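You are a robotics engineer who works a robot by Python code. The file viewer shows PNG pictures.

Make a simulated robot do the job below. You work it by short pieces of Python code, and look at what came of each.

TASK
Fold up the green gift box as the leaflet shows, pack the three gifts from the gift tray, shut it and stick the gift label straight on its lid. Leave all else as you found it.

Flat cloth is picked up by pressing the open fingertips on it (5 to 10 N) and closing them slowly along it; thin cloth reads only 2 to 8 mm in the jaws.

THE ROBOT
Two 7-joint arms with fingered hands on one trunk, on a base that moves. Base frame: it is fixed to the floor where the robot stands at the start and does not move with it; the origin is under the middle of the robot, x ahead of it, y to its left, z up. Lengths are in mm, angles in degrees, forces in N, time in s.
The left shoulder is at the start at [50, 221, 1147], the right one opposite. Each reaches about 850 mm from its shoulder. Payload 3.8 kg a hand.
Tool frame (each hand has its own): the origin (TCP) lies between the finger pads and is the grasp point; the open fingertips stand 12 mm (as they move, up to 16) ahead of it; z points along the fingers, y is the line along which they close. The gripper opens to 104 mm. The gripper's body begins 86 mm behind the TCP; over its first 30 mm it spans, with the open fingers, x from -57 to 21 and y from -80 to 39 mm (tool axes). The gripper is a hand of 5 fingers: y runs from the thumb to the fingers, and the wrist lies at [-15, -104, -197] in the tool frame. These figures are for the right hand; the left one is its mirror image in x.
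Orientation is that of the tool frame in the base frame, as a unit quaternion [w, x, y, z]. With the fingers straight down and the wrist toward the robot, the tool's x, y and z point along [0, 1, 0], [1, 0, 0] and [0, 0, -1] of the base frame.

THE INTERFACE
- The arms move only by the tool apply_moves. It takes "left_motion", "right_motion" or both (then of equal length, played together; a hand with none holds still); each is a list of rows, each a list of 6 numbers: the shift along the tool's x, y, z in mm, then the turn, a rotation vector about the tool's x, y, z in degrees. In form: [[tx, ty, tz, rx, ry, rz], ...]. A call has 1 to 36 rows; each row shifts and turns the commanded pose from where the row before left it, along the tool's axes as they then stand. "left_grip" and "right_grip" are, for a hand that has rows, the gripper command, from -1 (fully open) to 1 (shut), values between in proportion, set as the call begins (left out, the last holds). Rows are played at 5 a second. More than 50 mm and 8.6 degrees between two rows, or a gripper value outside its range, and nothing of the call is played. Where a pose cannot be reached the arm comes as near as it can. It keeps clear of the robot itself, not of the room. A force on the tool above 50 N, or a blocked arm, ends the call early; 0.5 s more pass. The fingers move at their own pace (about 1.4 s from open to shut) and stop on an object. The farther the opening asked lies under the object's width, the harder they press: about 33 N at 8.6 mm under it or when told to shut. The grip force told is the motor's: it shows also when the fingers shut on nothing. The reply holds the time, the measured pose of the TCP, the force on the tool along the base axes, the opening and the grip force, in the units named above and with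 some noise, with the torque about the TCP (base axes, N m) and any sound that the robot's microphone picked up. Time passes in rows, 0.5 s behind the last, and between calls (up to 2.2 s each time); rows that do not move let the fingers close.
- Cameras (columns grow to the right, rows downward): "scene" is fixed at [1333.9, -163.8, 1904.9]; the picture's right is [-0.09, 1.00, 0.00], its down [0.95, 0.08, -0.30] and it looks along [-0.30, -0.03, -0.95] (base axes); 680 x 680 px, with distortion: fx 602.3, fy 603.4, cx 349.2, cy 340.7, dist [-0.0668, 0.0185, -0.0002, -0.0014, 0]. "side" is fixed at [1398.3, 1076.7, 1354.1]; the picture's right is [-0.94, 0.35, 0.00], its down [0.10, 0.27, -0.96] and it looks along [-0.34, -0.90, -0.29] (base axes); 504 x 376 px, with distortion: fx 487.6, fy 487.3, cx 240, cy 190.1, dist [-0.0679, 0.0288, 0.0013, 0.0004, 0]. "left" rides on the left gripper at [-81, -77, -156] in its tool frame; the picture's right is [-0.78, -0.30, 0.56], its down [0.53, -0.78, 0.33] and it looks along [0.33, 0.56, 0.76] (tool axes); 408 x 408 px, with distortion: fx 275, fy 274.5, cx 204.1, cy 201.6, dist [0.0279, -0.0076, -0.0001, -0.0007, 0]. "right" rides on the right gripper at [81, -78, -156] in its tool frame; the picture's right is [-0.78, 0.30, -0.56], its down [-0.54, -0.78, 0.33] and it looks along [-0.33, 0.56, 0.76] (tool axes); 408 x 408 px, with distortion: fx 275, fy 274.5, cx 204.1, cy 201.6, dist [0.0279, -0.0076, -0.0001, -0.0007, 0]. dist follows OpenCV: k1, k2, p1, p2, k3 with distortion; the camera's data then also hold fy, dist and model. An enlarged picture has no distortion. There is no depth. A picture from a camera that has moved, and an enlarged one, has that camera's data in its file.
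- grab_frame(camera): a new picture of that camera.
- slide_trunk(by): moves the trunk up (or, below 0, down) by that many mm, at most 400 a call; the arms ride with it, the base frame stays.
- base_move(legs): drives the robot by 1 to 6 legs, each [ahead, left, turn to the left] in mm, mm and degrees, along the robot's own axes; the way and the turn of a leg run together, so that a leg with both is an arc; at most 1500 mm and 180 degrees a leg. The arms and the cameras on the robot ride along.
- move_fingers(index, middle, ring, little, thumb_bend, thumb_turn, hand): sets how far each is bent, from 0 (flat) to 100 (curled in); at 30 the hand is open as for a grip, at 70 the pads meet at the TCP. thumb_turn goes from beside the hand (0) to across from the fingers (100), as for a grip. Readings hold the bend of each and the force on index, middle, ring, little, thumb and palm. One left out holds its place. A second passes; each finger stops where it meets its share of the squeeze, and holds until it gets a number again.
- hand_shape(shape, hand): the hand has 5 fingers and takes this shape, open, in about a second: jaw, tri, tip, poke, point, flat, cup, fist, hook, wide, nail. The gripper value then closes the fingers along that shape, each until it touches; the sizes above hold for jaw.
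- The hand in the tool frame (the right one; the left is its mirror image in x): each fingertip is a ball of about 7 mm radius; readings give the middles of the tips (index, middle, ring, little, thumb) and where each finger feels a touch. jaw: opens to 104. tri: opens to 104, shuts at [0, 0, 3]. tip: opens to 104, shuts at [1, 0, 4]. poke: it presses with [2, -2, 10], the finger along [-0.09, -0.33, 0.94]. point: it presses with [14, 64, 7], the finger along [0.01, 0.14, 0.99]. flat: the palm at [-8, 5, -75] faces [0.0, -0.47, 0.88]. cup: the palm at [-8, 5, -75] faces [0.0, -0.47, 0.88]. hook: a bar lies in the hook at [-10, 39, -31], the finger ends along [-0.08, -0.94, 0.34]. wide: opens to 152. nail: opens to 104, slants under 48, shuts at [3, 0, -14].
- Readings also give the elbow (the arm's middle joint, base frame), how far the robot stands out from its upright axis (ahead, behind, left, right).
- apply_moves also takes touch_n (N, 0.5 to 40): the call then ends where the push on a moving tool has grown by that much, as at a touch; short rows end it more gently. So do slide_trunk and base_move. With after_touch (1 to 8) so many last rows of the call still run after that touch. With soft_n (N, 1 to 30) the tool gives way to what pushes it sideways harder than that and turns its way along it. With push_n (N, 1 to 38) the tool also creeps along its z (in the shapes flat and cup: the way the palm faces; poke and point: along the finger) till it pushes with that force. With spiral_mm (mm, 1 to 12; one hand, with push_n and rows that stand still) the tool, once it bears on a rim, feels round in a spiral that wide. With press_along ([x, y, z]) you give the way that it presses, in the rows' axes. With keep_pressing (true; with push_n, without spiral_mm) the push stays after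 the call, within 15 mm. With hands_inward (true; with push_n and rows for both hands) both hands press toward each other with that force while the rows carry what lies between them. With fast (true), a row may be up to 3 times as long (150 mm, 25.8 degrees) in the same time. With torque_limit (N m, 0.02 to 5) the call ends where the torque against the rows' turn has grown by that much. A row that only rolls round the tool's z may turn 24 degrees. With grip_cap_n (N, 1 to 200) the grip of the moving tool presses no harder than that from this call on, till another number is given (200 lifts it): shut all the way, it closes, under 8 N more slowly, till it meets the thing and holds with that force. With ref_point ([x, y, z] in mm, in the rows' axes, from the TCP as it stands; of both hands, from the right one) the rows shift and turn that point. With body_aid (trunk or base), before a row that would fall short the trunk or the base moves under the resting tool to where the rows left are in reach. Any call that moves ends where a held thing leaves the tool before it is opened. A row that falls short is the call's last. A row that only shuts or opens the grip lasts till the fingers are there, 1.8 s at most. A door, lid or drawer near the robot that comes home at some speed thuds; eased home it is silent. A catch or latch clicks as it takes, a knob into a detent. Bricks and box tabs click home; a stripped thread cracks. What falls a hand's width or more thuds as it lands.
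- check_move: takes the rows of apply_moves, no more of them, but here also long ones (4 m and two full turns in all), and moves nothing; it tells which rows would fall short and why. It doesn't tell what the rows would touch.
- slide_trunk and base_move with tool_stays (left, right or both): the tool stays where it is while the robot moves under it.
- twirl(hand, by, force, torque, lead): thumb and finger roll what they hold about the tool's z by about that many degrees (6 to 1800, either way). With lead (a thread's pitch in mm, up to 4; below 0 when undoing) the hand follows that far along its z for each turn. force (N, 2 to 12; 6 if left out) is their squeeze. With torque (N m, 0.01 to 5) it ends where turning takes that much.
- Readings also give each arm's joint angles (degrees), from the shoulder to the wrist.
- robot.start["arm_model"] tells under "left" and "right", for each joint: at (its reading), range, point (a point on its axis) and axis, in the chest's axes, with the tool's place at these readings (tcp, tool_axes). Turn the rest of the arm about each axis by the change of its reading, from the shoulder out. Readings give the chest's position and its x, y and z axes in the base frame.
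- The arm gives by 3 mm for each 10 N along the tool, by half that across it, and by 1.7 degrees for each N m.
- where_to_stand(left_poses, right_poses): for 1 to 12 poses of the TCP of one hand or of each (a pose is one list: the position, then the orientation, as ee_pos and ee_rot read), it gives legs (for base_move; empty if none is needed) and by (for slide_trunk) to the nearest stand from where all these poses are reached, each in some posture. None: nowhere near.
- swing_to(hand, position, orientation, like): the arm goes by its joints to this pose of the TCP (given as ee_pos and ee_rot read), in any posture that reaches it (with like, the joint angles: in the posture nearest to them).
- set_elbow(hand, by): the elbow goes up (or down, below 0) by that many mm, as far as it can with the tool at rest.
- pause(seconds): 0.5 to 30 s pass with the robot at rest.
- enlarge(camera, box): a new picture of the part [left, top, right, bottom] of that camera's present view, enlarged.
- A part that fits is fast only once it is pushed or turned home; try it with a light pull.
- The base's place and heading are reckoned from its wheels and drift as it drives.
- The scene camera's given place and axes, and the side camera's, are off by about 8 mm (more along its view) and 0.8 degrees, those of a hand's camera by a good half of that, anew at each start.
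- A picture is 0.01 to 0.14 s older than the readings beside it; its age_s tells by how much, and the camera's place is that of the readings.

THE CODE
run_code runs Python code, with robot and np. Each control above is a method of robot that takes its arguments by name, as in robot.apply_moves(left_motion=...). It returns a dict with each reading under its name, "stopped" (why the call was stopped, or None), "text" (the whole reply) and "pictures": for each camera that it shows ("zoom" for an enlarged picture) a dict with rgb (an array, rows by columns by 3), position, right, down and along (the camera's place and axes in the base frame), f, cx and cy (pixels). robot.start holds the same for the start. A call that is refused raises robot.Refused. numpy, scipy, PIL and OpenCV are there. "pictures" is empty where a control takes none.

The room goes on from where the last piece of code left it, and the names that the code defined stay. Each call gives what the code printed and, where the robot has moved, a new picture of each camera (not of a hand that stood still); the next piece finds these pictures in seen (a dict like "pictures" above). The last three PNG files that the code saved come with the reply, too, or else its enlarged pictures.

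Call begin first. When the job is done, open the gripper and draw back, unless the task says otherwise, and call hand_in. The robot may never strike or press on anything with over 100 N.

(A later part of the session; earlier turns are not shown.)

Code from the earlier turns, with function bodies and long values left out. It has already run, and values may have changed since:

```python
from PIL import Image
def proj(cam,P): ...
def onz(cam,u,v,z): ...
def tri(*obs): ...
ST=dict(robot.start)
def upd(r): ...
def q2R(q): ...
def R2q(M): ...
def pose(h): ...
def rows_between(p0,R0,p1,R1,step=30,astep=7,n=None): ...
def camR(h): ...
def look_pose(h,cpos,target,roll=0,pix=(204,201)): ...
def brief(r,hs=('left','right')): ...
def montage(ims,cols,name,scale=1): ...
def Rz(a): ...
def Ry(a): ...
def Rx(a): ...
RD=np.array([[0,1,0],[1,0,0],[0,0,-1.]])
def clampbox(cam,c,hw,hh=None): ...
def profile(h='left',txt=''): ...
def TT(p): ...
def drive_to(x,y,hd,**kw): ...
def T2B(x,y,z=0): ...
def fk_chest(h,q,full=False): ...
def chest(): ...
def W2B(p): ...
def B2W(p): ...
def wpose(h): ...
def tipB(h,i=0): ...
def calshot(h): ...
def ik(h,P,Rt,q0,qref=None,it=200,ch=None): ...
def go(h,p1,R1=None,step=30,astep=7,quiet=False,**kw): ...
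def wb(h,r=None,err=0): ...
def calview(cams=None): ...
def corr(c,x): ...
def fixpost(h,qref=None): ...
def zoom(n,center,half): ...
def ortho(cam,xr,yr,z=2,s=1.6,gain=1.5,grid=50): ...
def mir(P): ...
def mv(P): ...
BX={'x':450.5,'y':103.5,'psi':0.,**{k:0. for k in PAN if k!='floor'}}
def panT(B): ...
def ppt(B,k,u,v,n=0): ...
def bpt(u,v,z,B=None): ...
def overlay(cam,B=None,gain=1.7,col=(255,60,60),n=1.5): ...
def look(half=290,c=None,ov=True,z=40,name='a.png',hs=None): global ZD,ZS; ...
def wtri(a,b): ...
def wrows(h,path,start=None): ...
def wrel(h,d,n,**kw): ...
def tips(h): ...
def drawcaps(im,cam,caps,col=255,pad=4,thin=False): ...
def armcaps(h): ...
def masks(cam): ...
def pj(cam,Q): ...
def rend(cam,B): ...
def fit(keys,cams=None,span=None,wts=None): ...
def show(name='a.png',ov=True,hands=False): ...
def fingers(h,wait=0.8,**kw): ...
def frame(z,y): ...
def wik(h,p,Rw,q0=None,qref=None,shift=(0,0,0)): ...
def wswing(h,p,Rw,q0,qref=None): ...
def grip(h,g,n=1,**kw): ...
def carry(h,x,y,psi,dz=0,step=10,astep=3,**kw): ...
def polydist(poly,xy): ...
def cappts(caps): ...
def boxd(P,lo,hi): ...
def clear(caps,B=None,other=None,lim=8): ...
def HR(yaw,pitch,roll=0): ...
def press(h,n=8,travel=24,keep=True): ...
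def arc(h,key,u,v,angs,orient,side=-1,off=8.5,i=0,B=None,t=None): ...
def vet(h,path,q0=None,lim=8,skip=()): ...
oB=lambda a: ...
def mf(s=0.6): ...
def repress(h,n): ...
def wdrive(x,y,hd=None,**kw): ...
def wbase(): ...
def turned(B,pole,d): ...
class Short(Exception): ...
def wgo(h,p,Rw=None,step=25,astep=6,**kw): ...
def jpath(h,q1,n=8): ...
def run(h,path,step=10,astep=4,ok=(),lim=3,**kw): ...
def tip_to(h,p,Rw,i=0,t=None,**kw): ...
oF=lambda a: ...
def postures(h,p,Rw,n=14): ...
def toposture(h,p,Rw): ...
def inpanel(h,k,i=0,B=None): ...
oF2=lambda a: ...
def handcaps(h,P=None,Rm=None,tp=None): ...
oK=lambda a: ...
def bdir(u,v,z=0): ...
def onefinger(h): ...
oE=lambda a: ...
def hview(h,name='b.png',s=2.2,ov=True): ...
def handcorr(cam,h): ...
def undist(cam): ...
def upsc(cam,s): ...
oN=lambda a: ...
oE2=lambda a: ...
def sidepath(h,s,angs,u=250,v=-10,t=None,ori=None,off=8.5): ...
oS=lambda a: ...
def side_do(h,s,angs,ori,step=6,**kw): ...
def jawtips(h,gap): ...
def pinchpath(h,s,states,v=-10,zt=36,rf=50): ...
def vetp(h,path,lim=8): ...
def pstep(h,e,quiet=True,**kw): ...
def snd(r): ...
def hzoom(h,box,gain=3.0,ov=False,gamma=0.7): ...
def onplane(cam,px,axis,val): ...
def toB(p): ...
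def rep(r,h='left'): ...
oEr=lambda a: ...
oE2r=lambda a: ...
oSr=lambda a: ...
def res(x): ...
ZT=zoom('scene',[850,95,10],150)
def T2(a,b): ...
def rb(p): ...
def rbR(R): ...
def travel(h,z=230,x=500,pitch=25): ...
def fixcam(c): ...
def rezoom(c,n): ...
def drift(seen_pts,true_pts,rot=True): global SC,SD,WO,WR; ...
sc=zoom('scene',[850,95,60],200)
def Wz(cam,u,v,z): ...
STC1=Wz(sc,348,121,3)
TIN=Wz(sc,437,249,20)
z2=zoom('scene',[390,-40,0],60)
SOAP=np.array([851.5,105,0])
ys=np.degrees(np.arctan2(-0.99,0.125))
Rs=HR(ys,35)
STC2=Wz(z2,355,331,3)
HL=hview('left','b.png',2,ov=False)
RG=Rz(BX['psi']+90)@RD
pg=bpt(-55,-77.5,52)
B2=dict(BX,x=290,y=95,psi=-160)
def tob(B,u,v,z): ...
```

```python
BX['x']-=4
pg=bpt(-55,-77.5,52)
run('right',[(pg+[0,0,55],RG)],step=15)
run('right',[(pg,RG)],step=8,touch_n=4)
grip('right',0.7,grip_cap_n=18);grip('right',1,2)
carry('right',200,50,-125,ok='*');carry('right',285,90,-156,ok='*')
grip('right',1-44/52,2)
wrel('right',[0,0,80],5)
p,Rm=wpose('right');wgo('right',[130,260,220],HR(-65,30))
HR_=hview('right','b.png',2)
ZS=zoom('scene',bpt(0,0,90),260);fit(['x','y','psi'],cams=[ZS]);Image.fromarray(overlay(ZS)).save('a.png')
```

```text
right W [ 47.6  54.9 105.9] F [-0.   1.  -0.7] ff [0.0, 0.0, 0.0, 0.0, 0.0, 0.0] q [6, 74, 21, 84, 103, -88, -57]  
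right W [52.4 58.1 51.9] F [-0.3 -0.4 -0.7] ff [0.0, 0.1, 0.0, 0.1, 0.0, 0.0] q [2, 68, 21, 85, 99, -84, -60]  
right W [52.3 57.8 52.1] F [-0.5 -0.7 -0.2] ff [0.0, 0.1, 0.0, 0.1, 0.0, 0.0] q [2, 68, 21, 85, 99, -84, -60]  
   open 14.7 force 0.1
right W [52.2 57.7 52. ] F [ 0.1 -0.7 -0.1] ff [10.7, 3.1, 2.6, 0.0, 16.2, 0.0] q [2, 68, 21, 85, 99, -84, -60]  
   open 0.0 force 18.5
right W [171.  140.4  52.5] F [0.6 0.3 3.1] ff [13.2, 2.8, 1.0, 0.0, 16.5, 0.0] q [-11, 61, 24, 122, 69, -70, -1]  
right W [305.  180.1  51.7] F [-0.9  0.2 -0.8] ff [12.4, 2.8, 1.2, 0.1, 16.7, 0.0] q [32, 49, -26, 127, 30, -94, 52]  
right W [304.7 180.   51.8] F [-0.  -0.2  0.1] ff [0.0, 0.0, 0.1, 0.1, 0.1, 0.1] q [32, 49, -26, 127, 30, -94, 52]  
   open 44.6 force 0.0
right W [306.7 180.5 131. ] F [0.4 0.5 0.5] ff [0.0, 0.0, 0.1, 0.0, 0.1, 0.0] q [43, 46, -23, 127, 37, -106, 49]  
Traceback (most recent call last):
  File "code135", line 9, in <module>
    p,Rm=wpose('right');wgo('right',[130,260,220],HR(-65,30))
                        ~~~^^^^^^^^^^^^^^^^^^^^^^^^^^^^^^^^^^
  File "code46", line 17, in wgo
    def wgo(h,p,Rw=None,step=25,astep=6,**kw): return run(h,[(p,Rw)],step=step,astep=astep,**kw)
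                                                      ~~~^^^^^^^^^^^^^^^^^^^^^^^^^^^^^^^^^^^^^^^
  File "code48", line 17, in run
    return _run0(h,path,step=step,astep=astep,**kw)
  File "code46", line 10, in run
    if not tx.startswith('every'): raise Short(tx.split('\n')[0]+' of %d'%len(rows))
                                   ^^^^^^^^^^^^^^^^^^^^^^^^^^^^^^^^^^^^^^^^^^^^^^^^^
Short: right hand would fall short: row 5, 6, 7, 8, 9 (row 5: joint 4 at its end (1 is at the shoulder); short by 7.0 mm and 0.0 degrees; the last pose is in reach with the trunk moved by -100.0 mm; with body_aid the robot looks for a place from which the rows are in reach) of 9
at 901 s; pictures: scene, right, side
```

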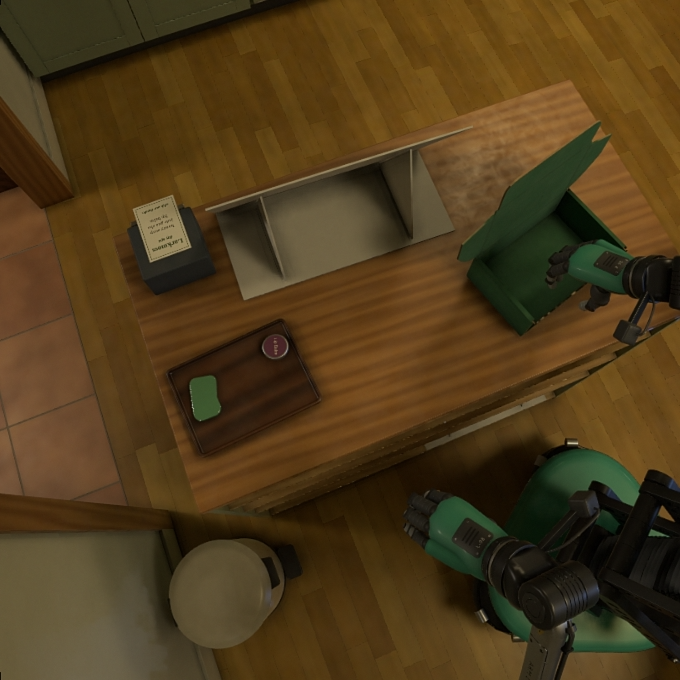

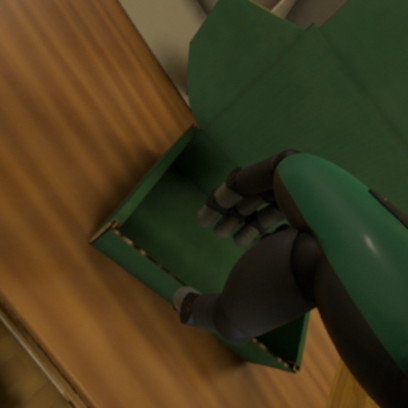

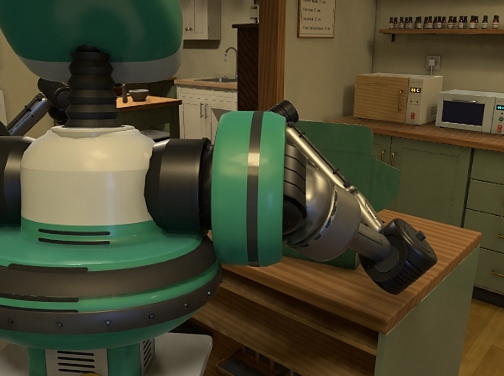

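```python
print(B2W(ST['right_elbow']),B2W(ST['left_elbow']))
r=upd(robot.set_elbow(hand='right',by=60));print(B2W(ST['right_elbow']))
p,Rm=wpose('right');wgo('right',p+[-10,20,70],HR(-60,25))
wdrive(290,800);wdrive(290,800,-90)
print(wpose('right')[0],wpose('left')[0],B2W(ST['right_elbow']),B2W(ST['left_elbow']))
ZS=zoom('scene',bpt(0,0,90),260);fit(['x','y','psi'],cams=[ZS]);Image.fromarray(overlay(ZS)).save('a.png')
HR_=hview('right','b.png',2)
```

```text
[-20.4 301.3 140.9] [680.6 765.3 169.5]
[-56.1 281.9 207.6]
right W [295.7 201.8 203.3] F [-0.3 -0.1  0.5] ff [0.1, 0.0, 0.0, 0.1, 0.1, 0.1] q [60, 65, -33, 136, 52, -96, 58]  
[[-28.315871229395906, 118.98637932650578, 0.0]] None [1501.4, 472.9, -116.0] [547.0, 362.0, 494.0, 553.0]
base W [292.6 800.2 -54. ]
[[-1.3516671287387083, -2.205423166677378, 0.0], [0.0, 0.0, -35.956642391618914]] None [1499.0, 473.7, -152.7] [548.0, 357.0, 493.0, 554.0]
base W [290.7 798.5 -90.7]
[ 59.7 346.4 202.1] [470.3 321.5 182.6] [-189.7  635.   226.6] [700.3 565.5 169.3]
{'x': 272.0, 'y': 92.0, 'psi': -164.0}
at 908 s; pictures: scene, right, left, side, a.png, b.png
```

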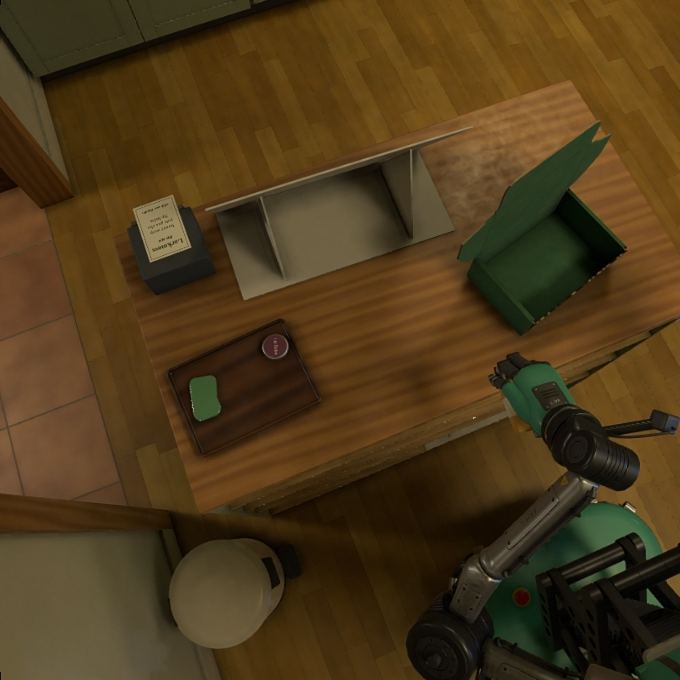

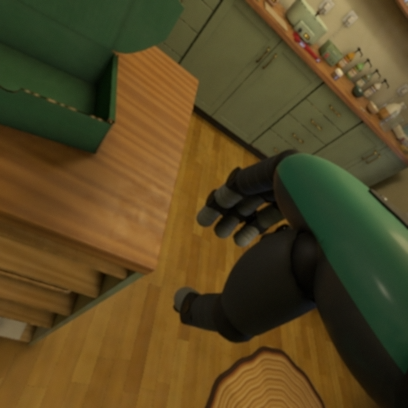

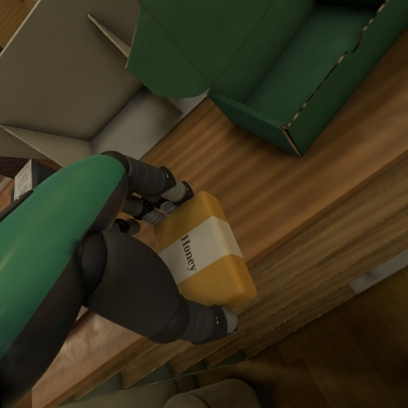

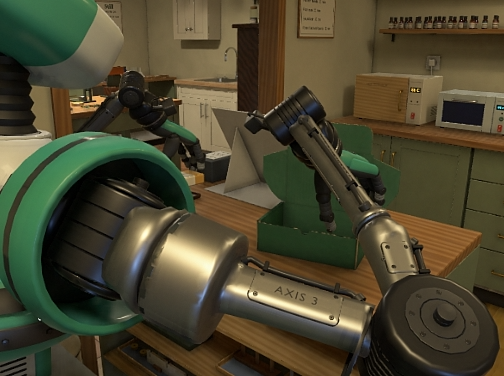

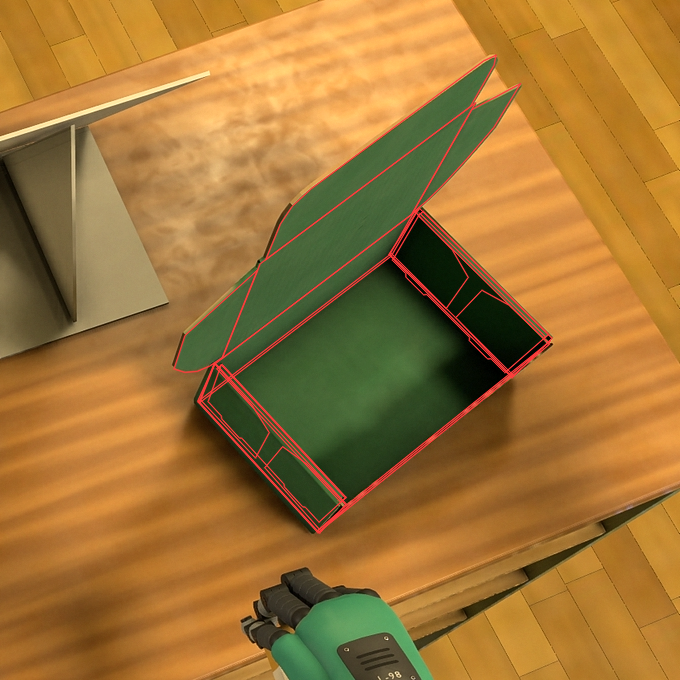

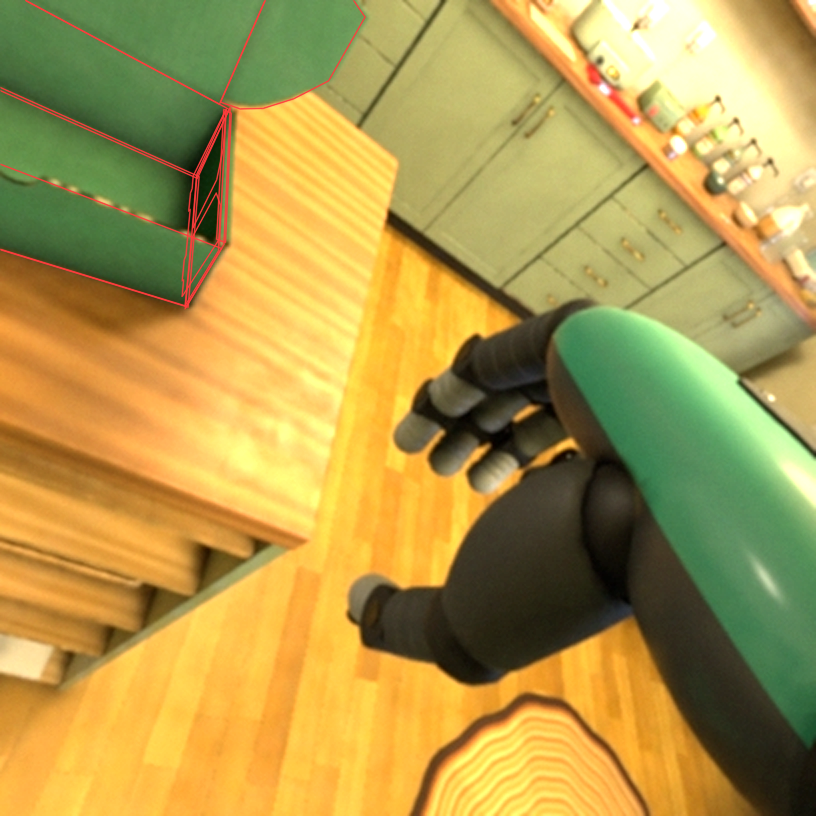

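```python
wdrive(160,700)
RB=Rz(BX['psi']+90)@RD
ps=bpt(64,-2,21)
vet('left',[(ps+[0,0,130],RB,BX),(ps+[0,0,60],RB,BX),(ps,RB,BX)],lim=14)
run('left',[(ps+bdir(-20,-50,140),RB),(ps+[0,0,95],RB)],step=18,astep=5)
HL=hview('left','b.png',2)
ZS=zoom('scene',bpt(0,0,60),200);im=overlay(ZS);drawcaps(im,ZS,handcaps('left'),(255,255,0),thin=True);Image.fromarray(im).save('a.png')
```

```text
[[100.14668227716619, -129.4560837345001, 0.0]] None [1348.4, 544.8, -152.7] [547.0, 374.0, 493.0, 554.0]
base W [157.2 699.  -90.7]
0 [209.9  76.3 151. ] [75, 12, -49, 80, 24, -101, 56]  {'f1p-lid': 9, 'f1d-lid': 11}
1 [209.9  76.3  81. ] [67, 13, -50, 81, 20, -95, 58]  {'f1p-lid': 6, 'f1d-lid': 8}
2 [209.9  76.3  21. ] [61, 13, -51, 80, 16, -89, 59]  {'f1d-floor': 7, 'f2d-floor': 10, 'thd-floor': 5, 'f0d-floor': 4, 'f1p-back': 4, 'f2p-back': 12, 'f1d-back': 6, 'f1p-lid': 6, 'f2p-lid': 13, 'f1d-lid': 8, 'f1d-table': 10, 'f2d-table': 13, 'thd-table': 8, 'f0d-table': 7}
left W [208.   76.5 114.7] F [-0.  -0.1 -1.3] ff [5.8, 4.1, 1.8, 0.0, 11.7, 0.0] q [73, 14, -53, 81, 25, -97, 59]
at 913 s; pictures: scene, right, left, side, b.png, a.png
```

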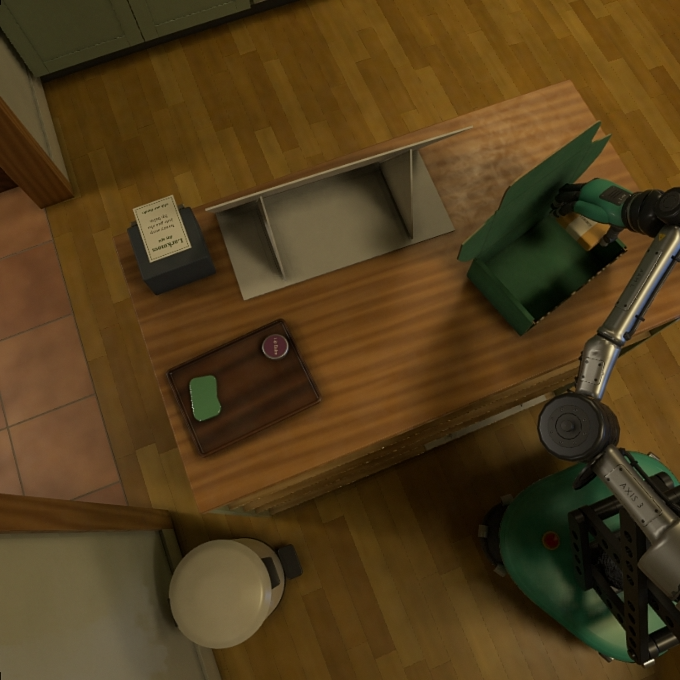

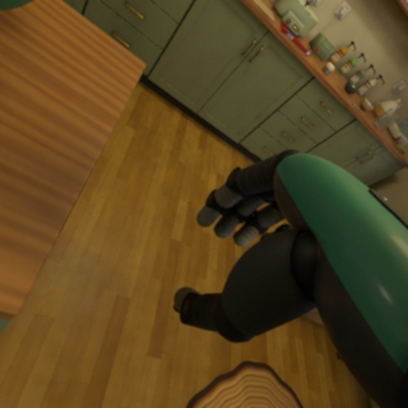

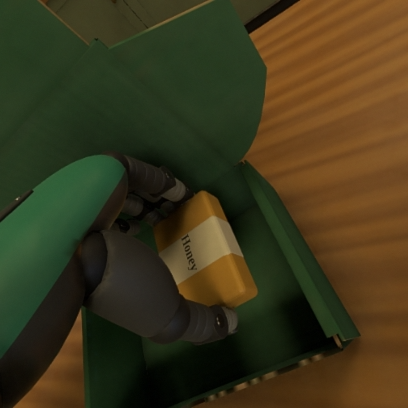

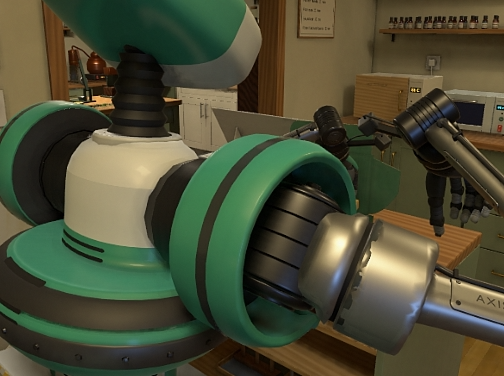

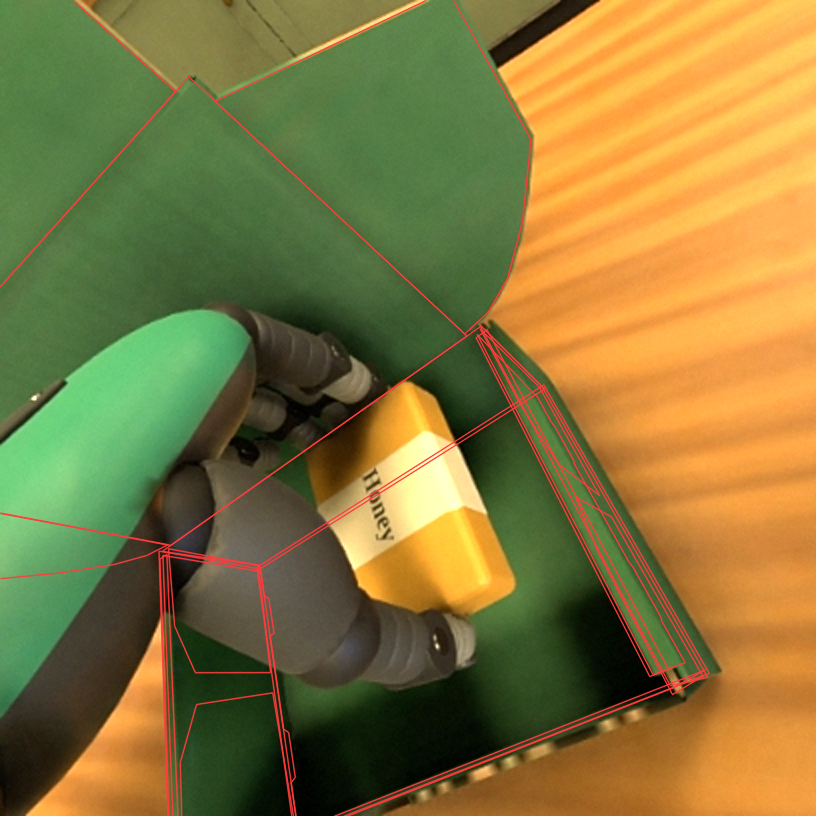

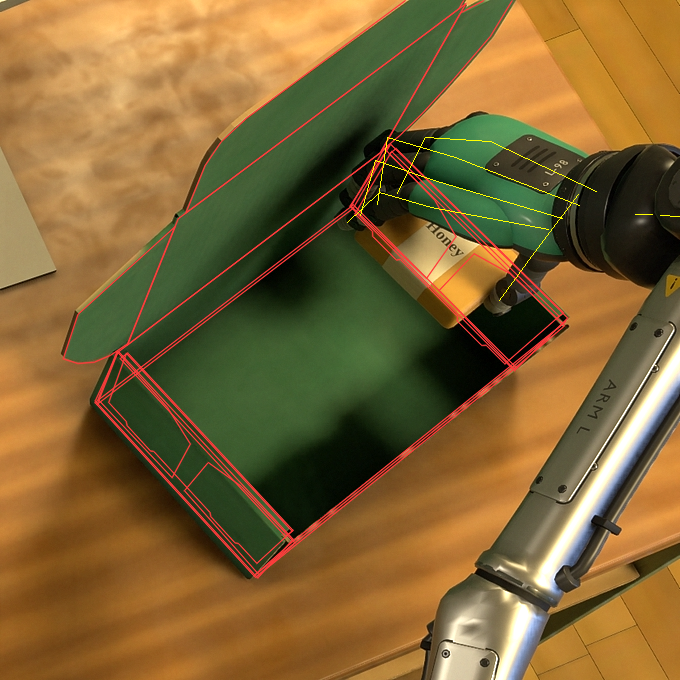

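```python
run('left',[(bpt(65,-6.5,34),RB)],step=8,ok='*',touch_n=3)
r=wrel('left',[0,0,-16],8,touch_n=1.5)
mf();print(toB(wpose('left')[0]))
r=grip('left',1-93/52,2)
r=wrel('left',[0,0,30],5,touch_n=3);r=wrel('left',bdir(0,-4,75),6)
HL=hview('left','b.png',2)
```

```text
left W [207.6  78.5  36. ] F [ 0.2  0.4 -1.6] ff [5.8, 4.0, 1.4, 0.1, 11.3, 0.0] q [65, 16, -55, 82, 21, -90, 62]  
left W [208.9  80.8  20.2] F [ 0.1 -0.4 -0.4] ff [5.7, 4.1, 1.5, 0.1, 11.3, 0.0] q [63, 16, -56, 81, 20, -89, 63]  
   mean F: L [-0.05, -0.02, -0.79] [5.8, 4.1, 1.3, 0.0, 11.3, 0.0]  R [0.35, 0.39, -0.15] [0.0, 0.0, 0.0, 0.0, 0.1, 0.0]
[63.6 -6.4 20.3]
left W [209.   80.4  20.2] F [-0.3 -0.2 -0.4] ff [0.2, 0.0, 0.0, 0.0, 0.0, 0.0] q [63, 16, -56, 81, 20, -89, 63]  
   open 95.4 force 0.0
left W [208.7  79.2  50.1] F [0.2 0.7 0.1] ff [0.0, 0.0, 0.0, 0.1, 0.0, 0.0] q [66, 16, -55, 82, 22, -92, 62]  
left W [208.4  83.9 125.1] F [ 0.5 -0.1 -1.1] ff [0.0, 0.0, 0.0, 0.0, 0.0, 0.1] q [72, 15, -52, 84, 25, -100, 59]
at 924 s; pictures: scene, left, side, b.png
```

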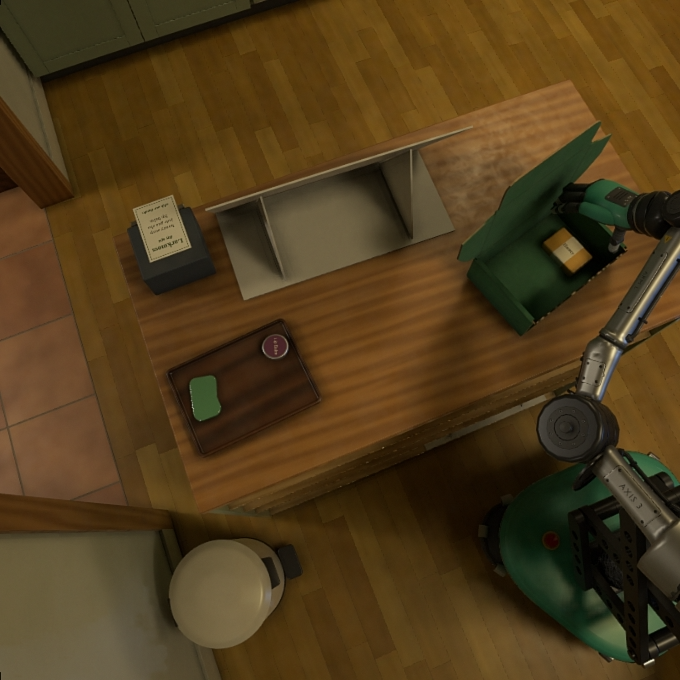

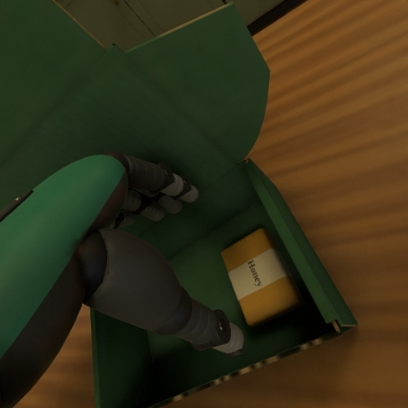

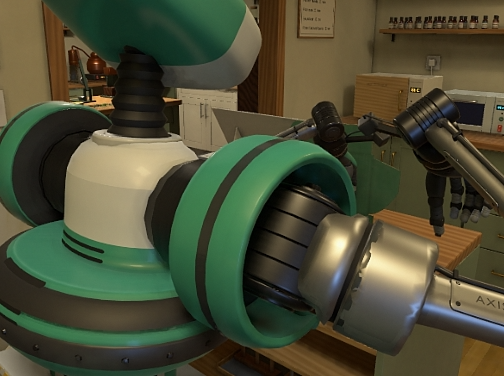

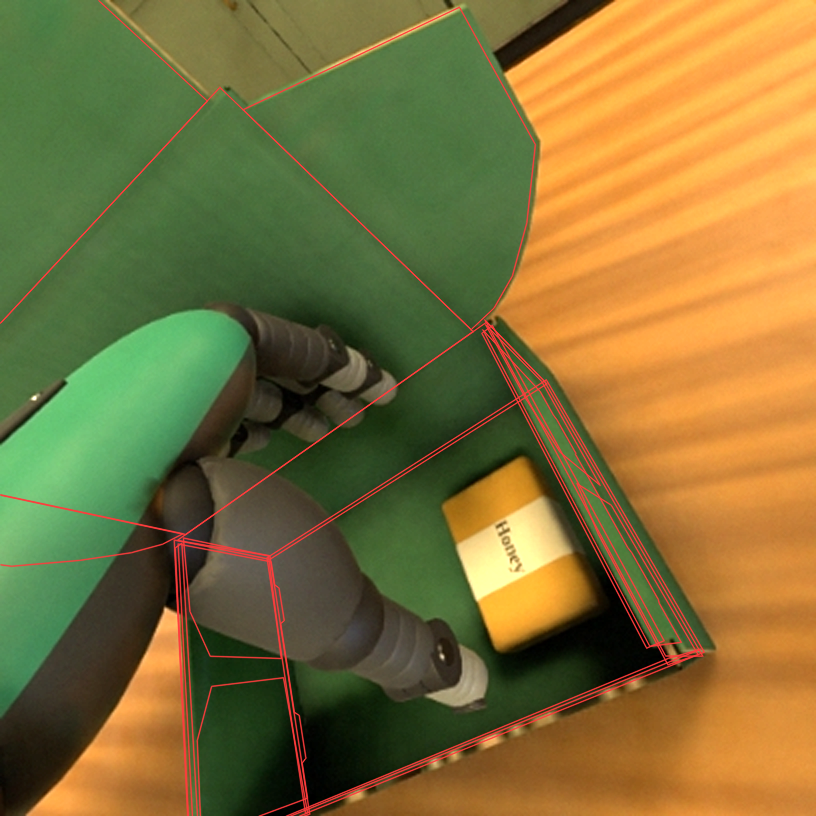

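```python
run('left',[(wpose('left')[0]+bdir(0,-60,30),None),(rb([470,200,170]),rbR(HR(-5,35)))],step=20,astep=5)
wdrive(620,705,-88)
STONE=np.array([924.5,87.5,0]);Rs=HR(-97,35)
grip('left',1-92/52,grip_cap_n=16)
wgo('left',STONE+Rs@[-5,0,0]+[0,0,75],Rs,step=20)
print(B2W(ST['left_elbow']),tips('left'))
HL=hview('left','b.png',2.2,ov=False)
Image.fromarray(np.hstack([ortho(c,(740,980),(0,200),z=14,s=3.3,gain=2.0,grid=20) for c in (HL,fixcam(ZT))])).save('a.png')
```

```text
left W [351.8 225.8 171.2] F [-0.3 -0.5 -0.4] ff [0.0, 0.1, 0.0, 0.1, 0.0, 0.0] q [54, 50, -27, 125, 53, -102, 41]  
[[-11.904700290953157, 462.5130500514507, 0.0], [0.0, 0.0, 2.743357608381075]] None [1576.7, 141.7, -149.8] [550.0, 372.0, 513.0, 555.0]
base W [620.3 710.9 -87.8]
left W [841.  242.8 169.7] F [-0.4 -0.1 -0.4] ff [0.1, 0.1, 0.0, 0.0, 0.0, 0.0] q [54, 50, -27, 126, 53, -101, 41]  
   open 93.5 force 0.0
left W [918.5  87.5  73.8] F [ 0.9 -0.2  0.2] ff [0.0, 0.1, 0.0, 0.0, 0.0, 0.0] q [57, 41, -33, 86, 48, -76, 13]  
[1031.3  487.3  163.8] [[906.3  35.9  69.7]
 [923.3  34.3  70.1]
 [938.1  32.4  73.4]
 [954.4  29.   91.2]
 [925.2 141.2  72. ]]
at 935 s; pictures: scene, right, left, side, b.png, a.png
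```

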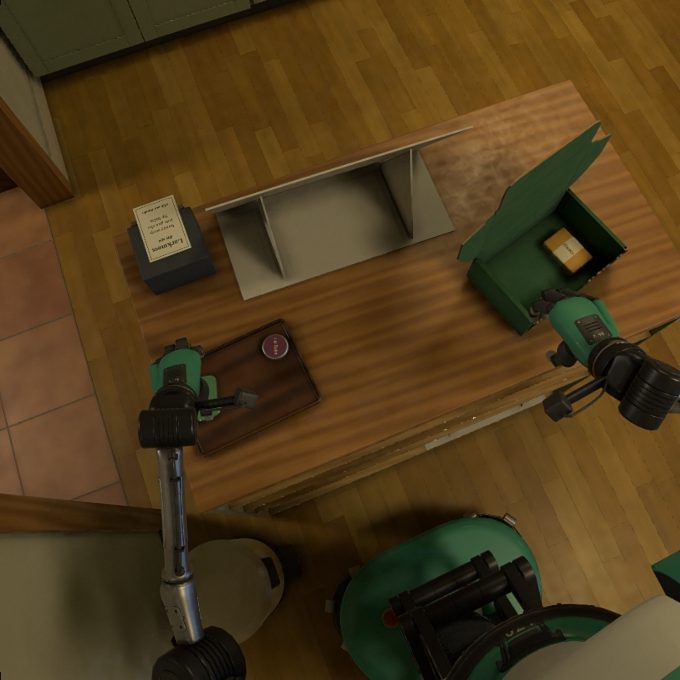

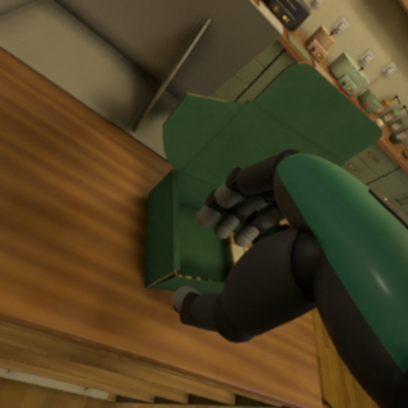

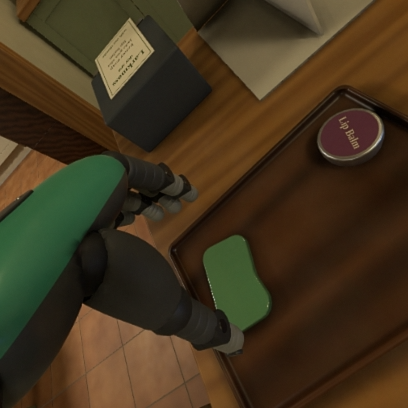

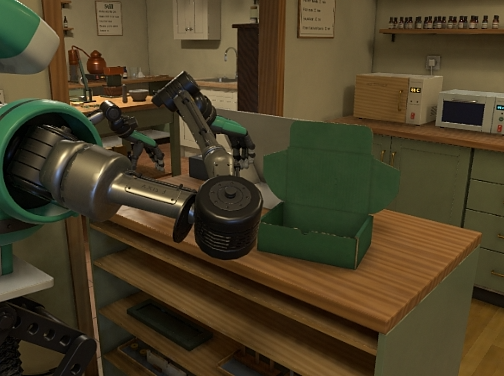

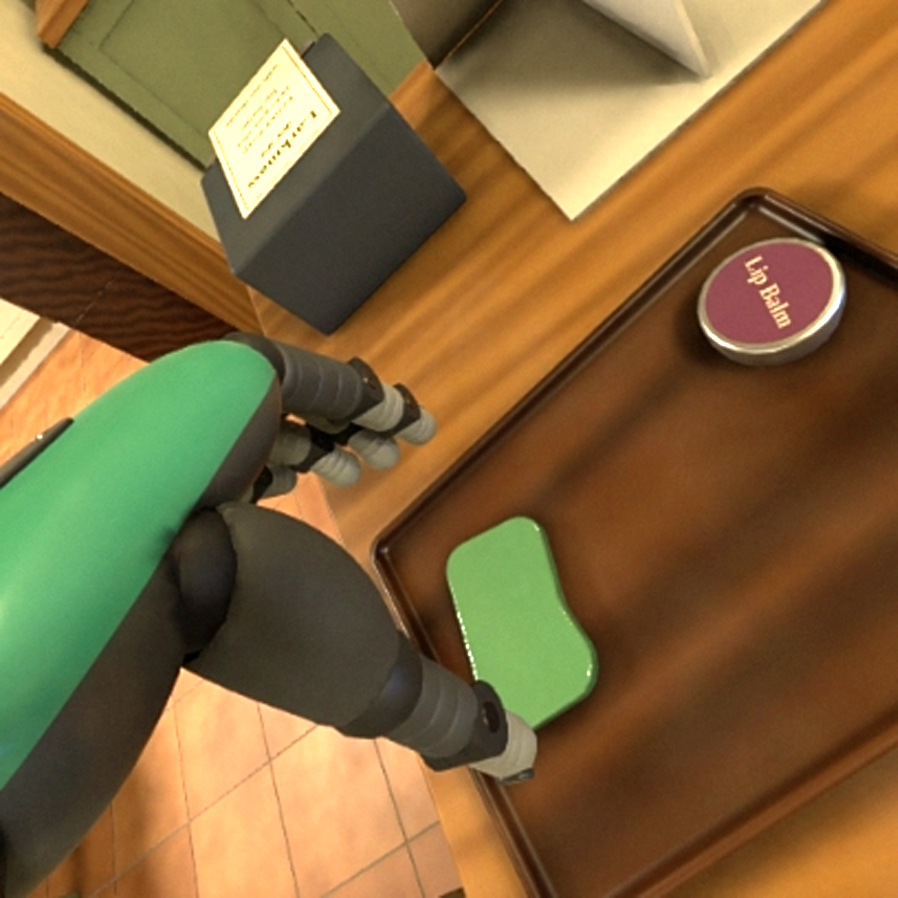

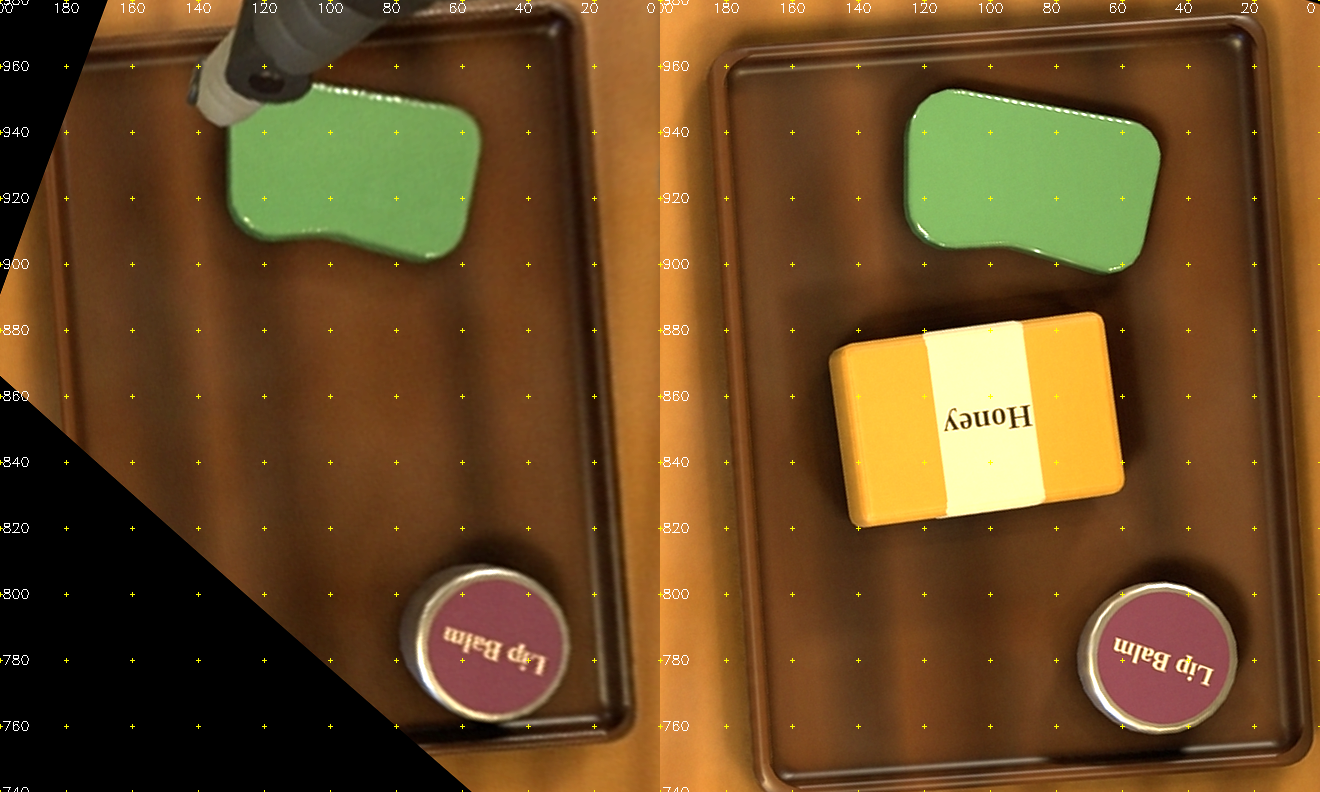

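```python
drift([[4.5,4.5,0]],[[0,0,0]],rot=0)
Rs=HR(-98,34)
wgo('left',STONE+Rs@[-2.5,0,0]+[0,0,24],Rs,step=12)
r=wrel('left',[0,0,-14],9,touch_n=2);print(tips('left'))
r=wrel('left',[0,0,0.8],1)
grip('left',1-78/52,1,grip_cap_n=12);r=grip('left',1-64/52,3,grip_cap_n=12);print(tips('left'));Z_ST=wpose('left')[0][2]
r=wrel('left',[0,0,20],5);mf()
HL=hview('left','b.png',2.2,ov=False)
```

```text
shift [4.5 4.5] turn 0.00 left over [[0.0, 0.0]]
left W [924.   88.3  25.2] F [ 0.5 -1.5  0.2] ff [0.0, 0.0, 0.0, 0.0, 0.0, 0.0] q [50, 43, -32, 86, 48, -69, 11]  
left W [922.1  87.6  16.2] F [0.  0.2 1.6] ff [0.0, 1.4, 0.0, 0.0, 0.5, 0.1] q [49, 42, -32, 85, 47, -68, 11] STOP stopped in row 8 (left hand): the force on the tool changed by as much as was asked; the commanded pose now lies on the row's line, as far along as the tool got 
[[909.1  36.1  13.2]
 [926.   34.3  13.5]
 [940.7  32.2  16.8]
 [957.2  28.9  34.4]
 [929.8 141.2  13.2]]
left W [922.5  87.4  15.6] F [0.3 0.8 1.4] ff [0.0, 1.1, 0.0, 0.1, 0.2, 0.0] q [49, 42, -32, 86, 47, -68, 11]  
left W [922.4  87.2  15.6] F [ 0.7 -1.2  0.9] ff [0.0, 0.9, 0.0, 0.0, 0.5, 0.0] q [49, 42, -32, 86, 47, -68, 11]  
   open 81.0 force 6.7
left W [922.4  87.7  16. ] F [0.1 0.8 2.5] ff [7.1, 2.5, 0.0, 0.1, 12.1, 0.0] q [49, 42, -32, 85, 47, -68, 11]  
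   open 71.1 force 12.3
[[911.3  45.6  12.6]
 [928.   41.9  12.4]
 [943.8  46.   16.7]
 [959.2  41.4  29.5]
 [927.7 127.9  12.7]]
left W [923.1  88.9  36.2] F [-0.6  0.3 -1.3] ff [7.5, 2.8, 0.1, 0.0, 10.2, 0.1] q [51, 43, -32, 86, 48, -70, 11]  
   mean F: L [-0.37, 0.24, -0.5] [7.5, 2.9, 0.0, 0.1, 10.2, 0.0]  R [0.04, 0.34, -0.09] [0.0, 0.0, 0.1, 0.0, 0.0, 0.0]
at 943 s; pictures: scene, left, side, b.png
```

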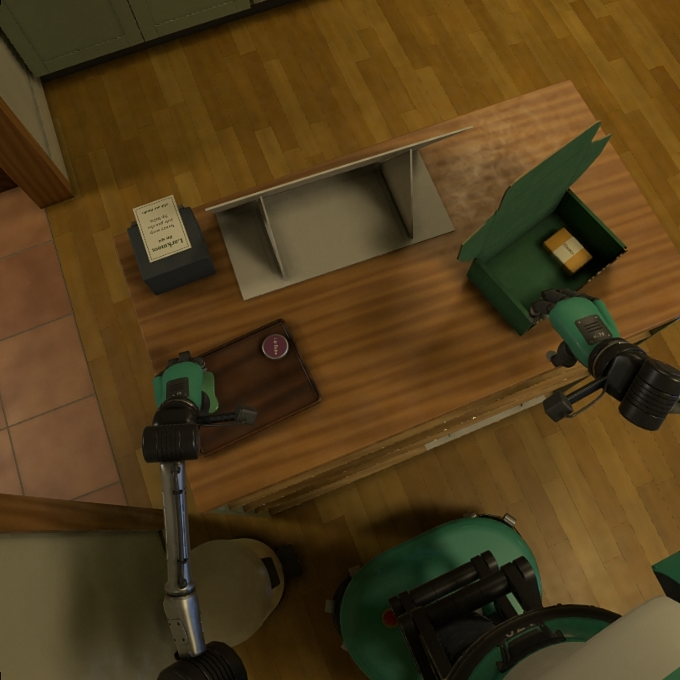

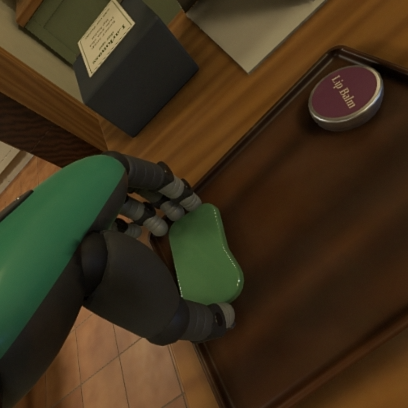

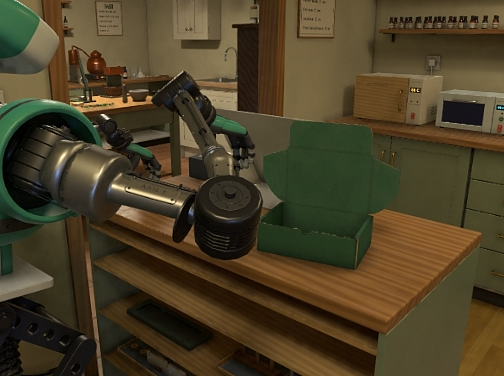

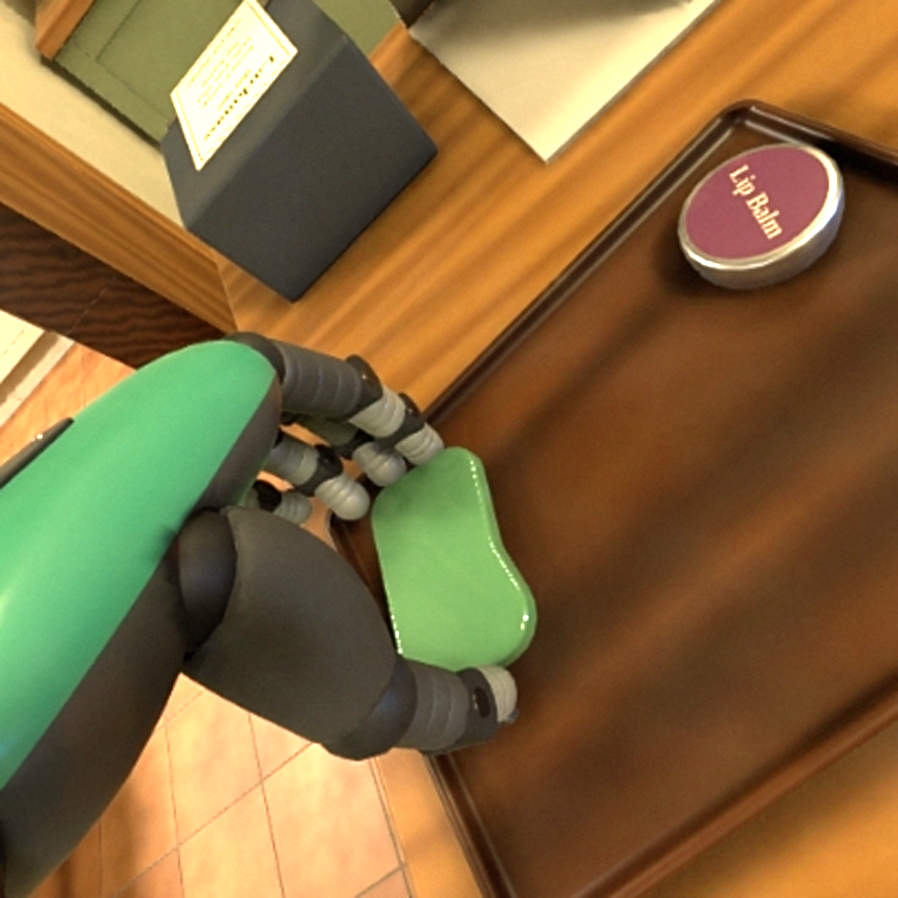

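```python
a,_=hzoom('left',[140,170,280,330],gain=2.5);upd(robot.pause(seconds=4));b,_=hzoom('left',[140,170,280,330],gain=2.5)
print(ST['left_opening'],ST['left_finger forces'])
RS2=HR(-90,34)
wgo('left',[860,190,125],RS2,step=12,astep=3)
c,_=hzoom('left',[140,170,280,330],gain=2.5);montage([a,b,c],3,'a.png',1.0)
print(ST['left_opening'],ST['left_finger forces'])
```

```text
71.0 [7.5, 2.9, 0.0, 0.0, 10.2, 0.1]
left W [861.6 189.8 126.5] F [-0.8  0.4 -0.7] ff [7.4, 2.8, 0.1, 0.0, 10.2, 0.0] q [49, 48, -28, 117, 45, -92, 36]  
70.9 [7.4, 2.8, 0.1, 0.0, 10.2, 0.0]
at 950 s; pictures: scene, left, side, a.png
```

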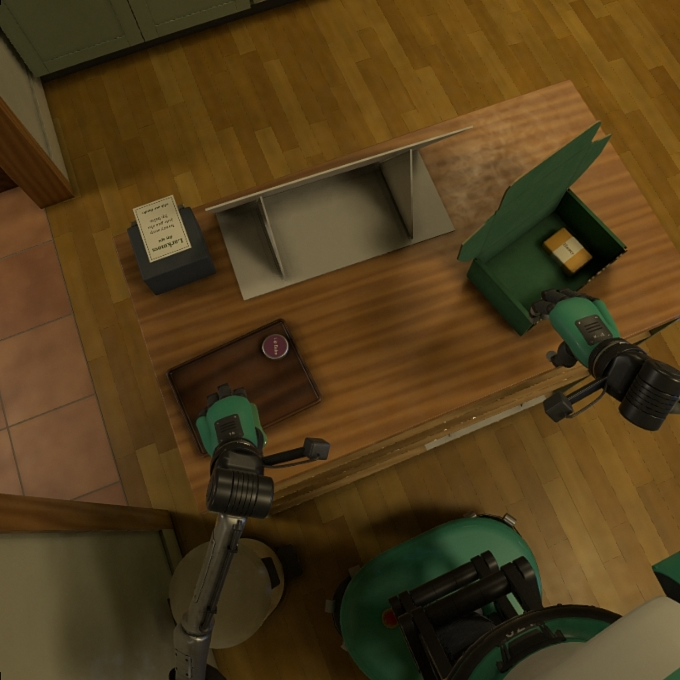

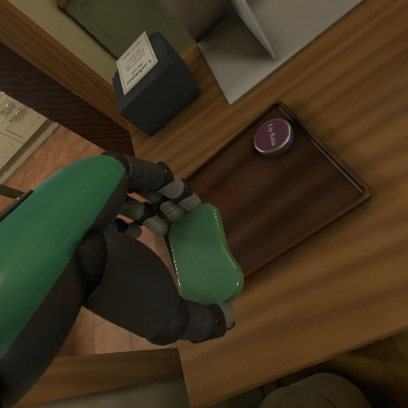

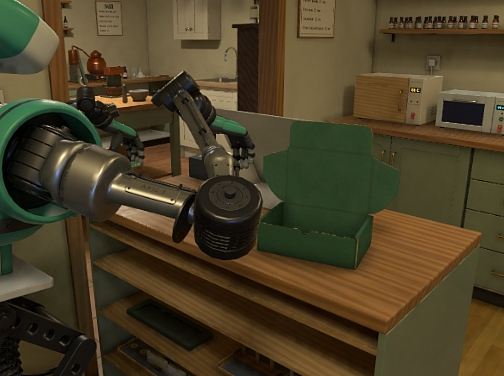

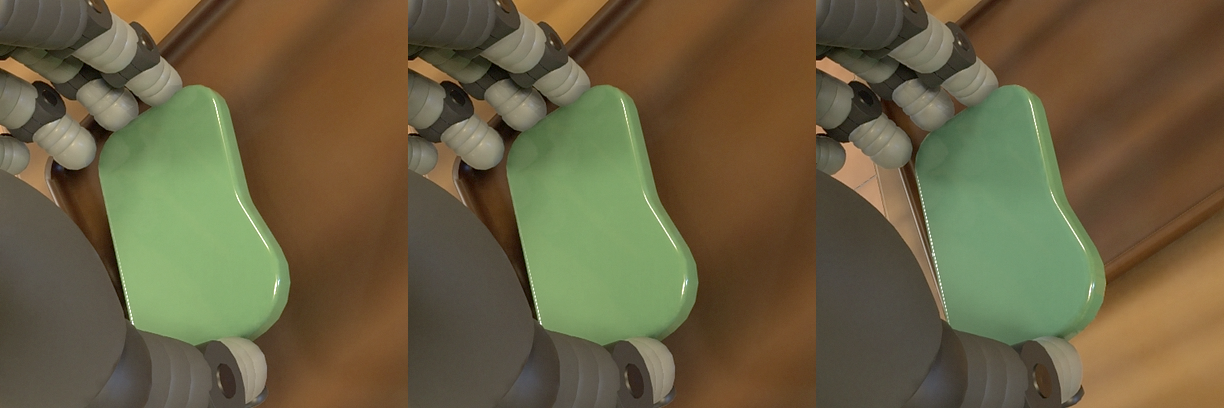

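```python
wdrive(190,705)
RB2=Rz(BX['psi']+90)@HR(0,34)
ps=bpt(3,0,16)
vet('left',[(ps+[0,0,100],RB2,BX),(ps,RB2,BX)],lim=14)
run('left',[(ps+bdir(-10,-40,110),RB2),(ps+[0,0,90],RB2)],step=12,astep=3)
HL=hview('left','b.png',2)
ZS=zoom('scene',bpt(0,0,60),200);im=overlay(ZS);drawcaps(im,ZS,handcaps('left'),(255,255,0),thin=True);Image.fromarray(im).save('a.png')
print(ST['left_opening'])
```

```text
[[-14.574583873979018, -425.5478325634099, 0.0]] None [1362.3, 523.3, -149.2] [595.0, 369.0, 512.0, 553.0]
base W [178.2 696.6 -87.2]
0 [269.1  91.2 116. ] [69, 15, -49, 87, 22, -99, 56]  {'f1p-lid': 6, 'f1d-lid': 8}
1 [269.1  91.2  16. ] [58, 16, -51, 85, 16, -89, 58]  {'f1d-floor': 3, 'f2d-floor': 6, 'thd-floor': 0, 'f0d-floor': 2, 'f2p-back': 12, 'f1d-back': 5, 'f2d-back': 14, 'f0p-back': 14, 'f1p-back': 3, 'f1p-lid': 7, 'f2p-lid': 14, 'f1d-lid': 9, 'f1d-table': 6, 'f2d-table': 9, 'thd-table': 3, 'f0d-table': 5}
left W [267.2  90.9 105.8] F [ 0.2 -0.3 -0.7] ff [7.7, 3.1, 0.1, 0.0, 10.5, 0.0] q [67, 15, -49, 87, 22, -98, 55]  
70.1
at 957 s; pictures: scene, right, left, side, b.png, a.png
```

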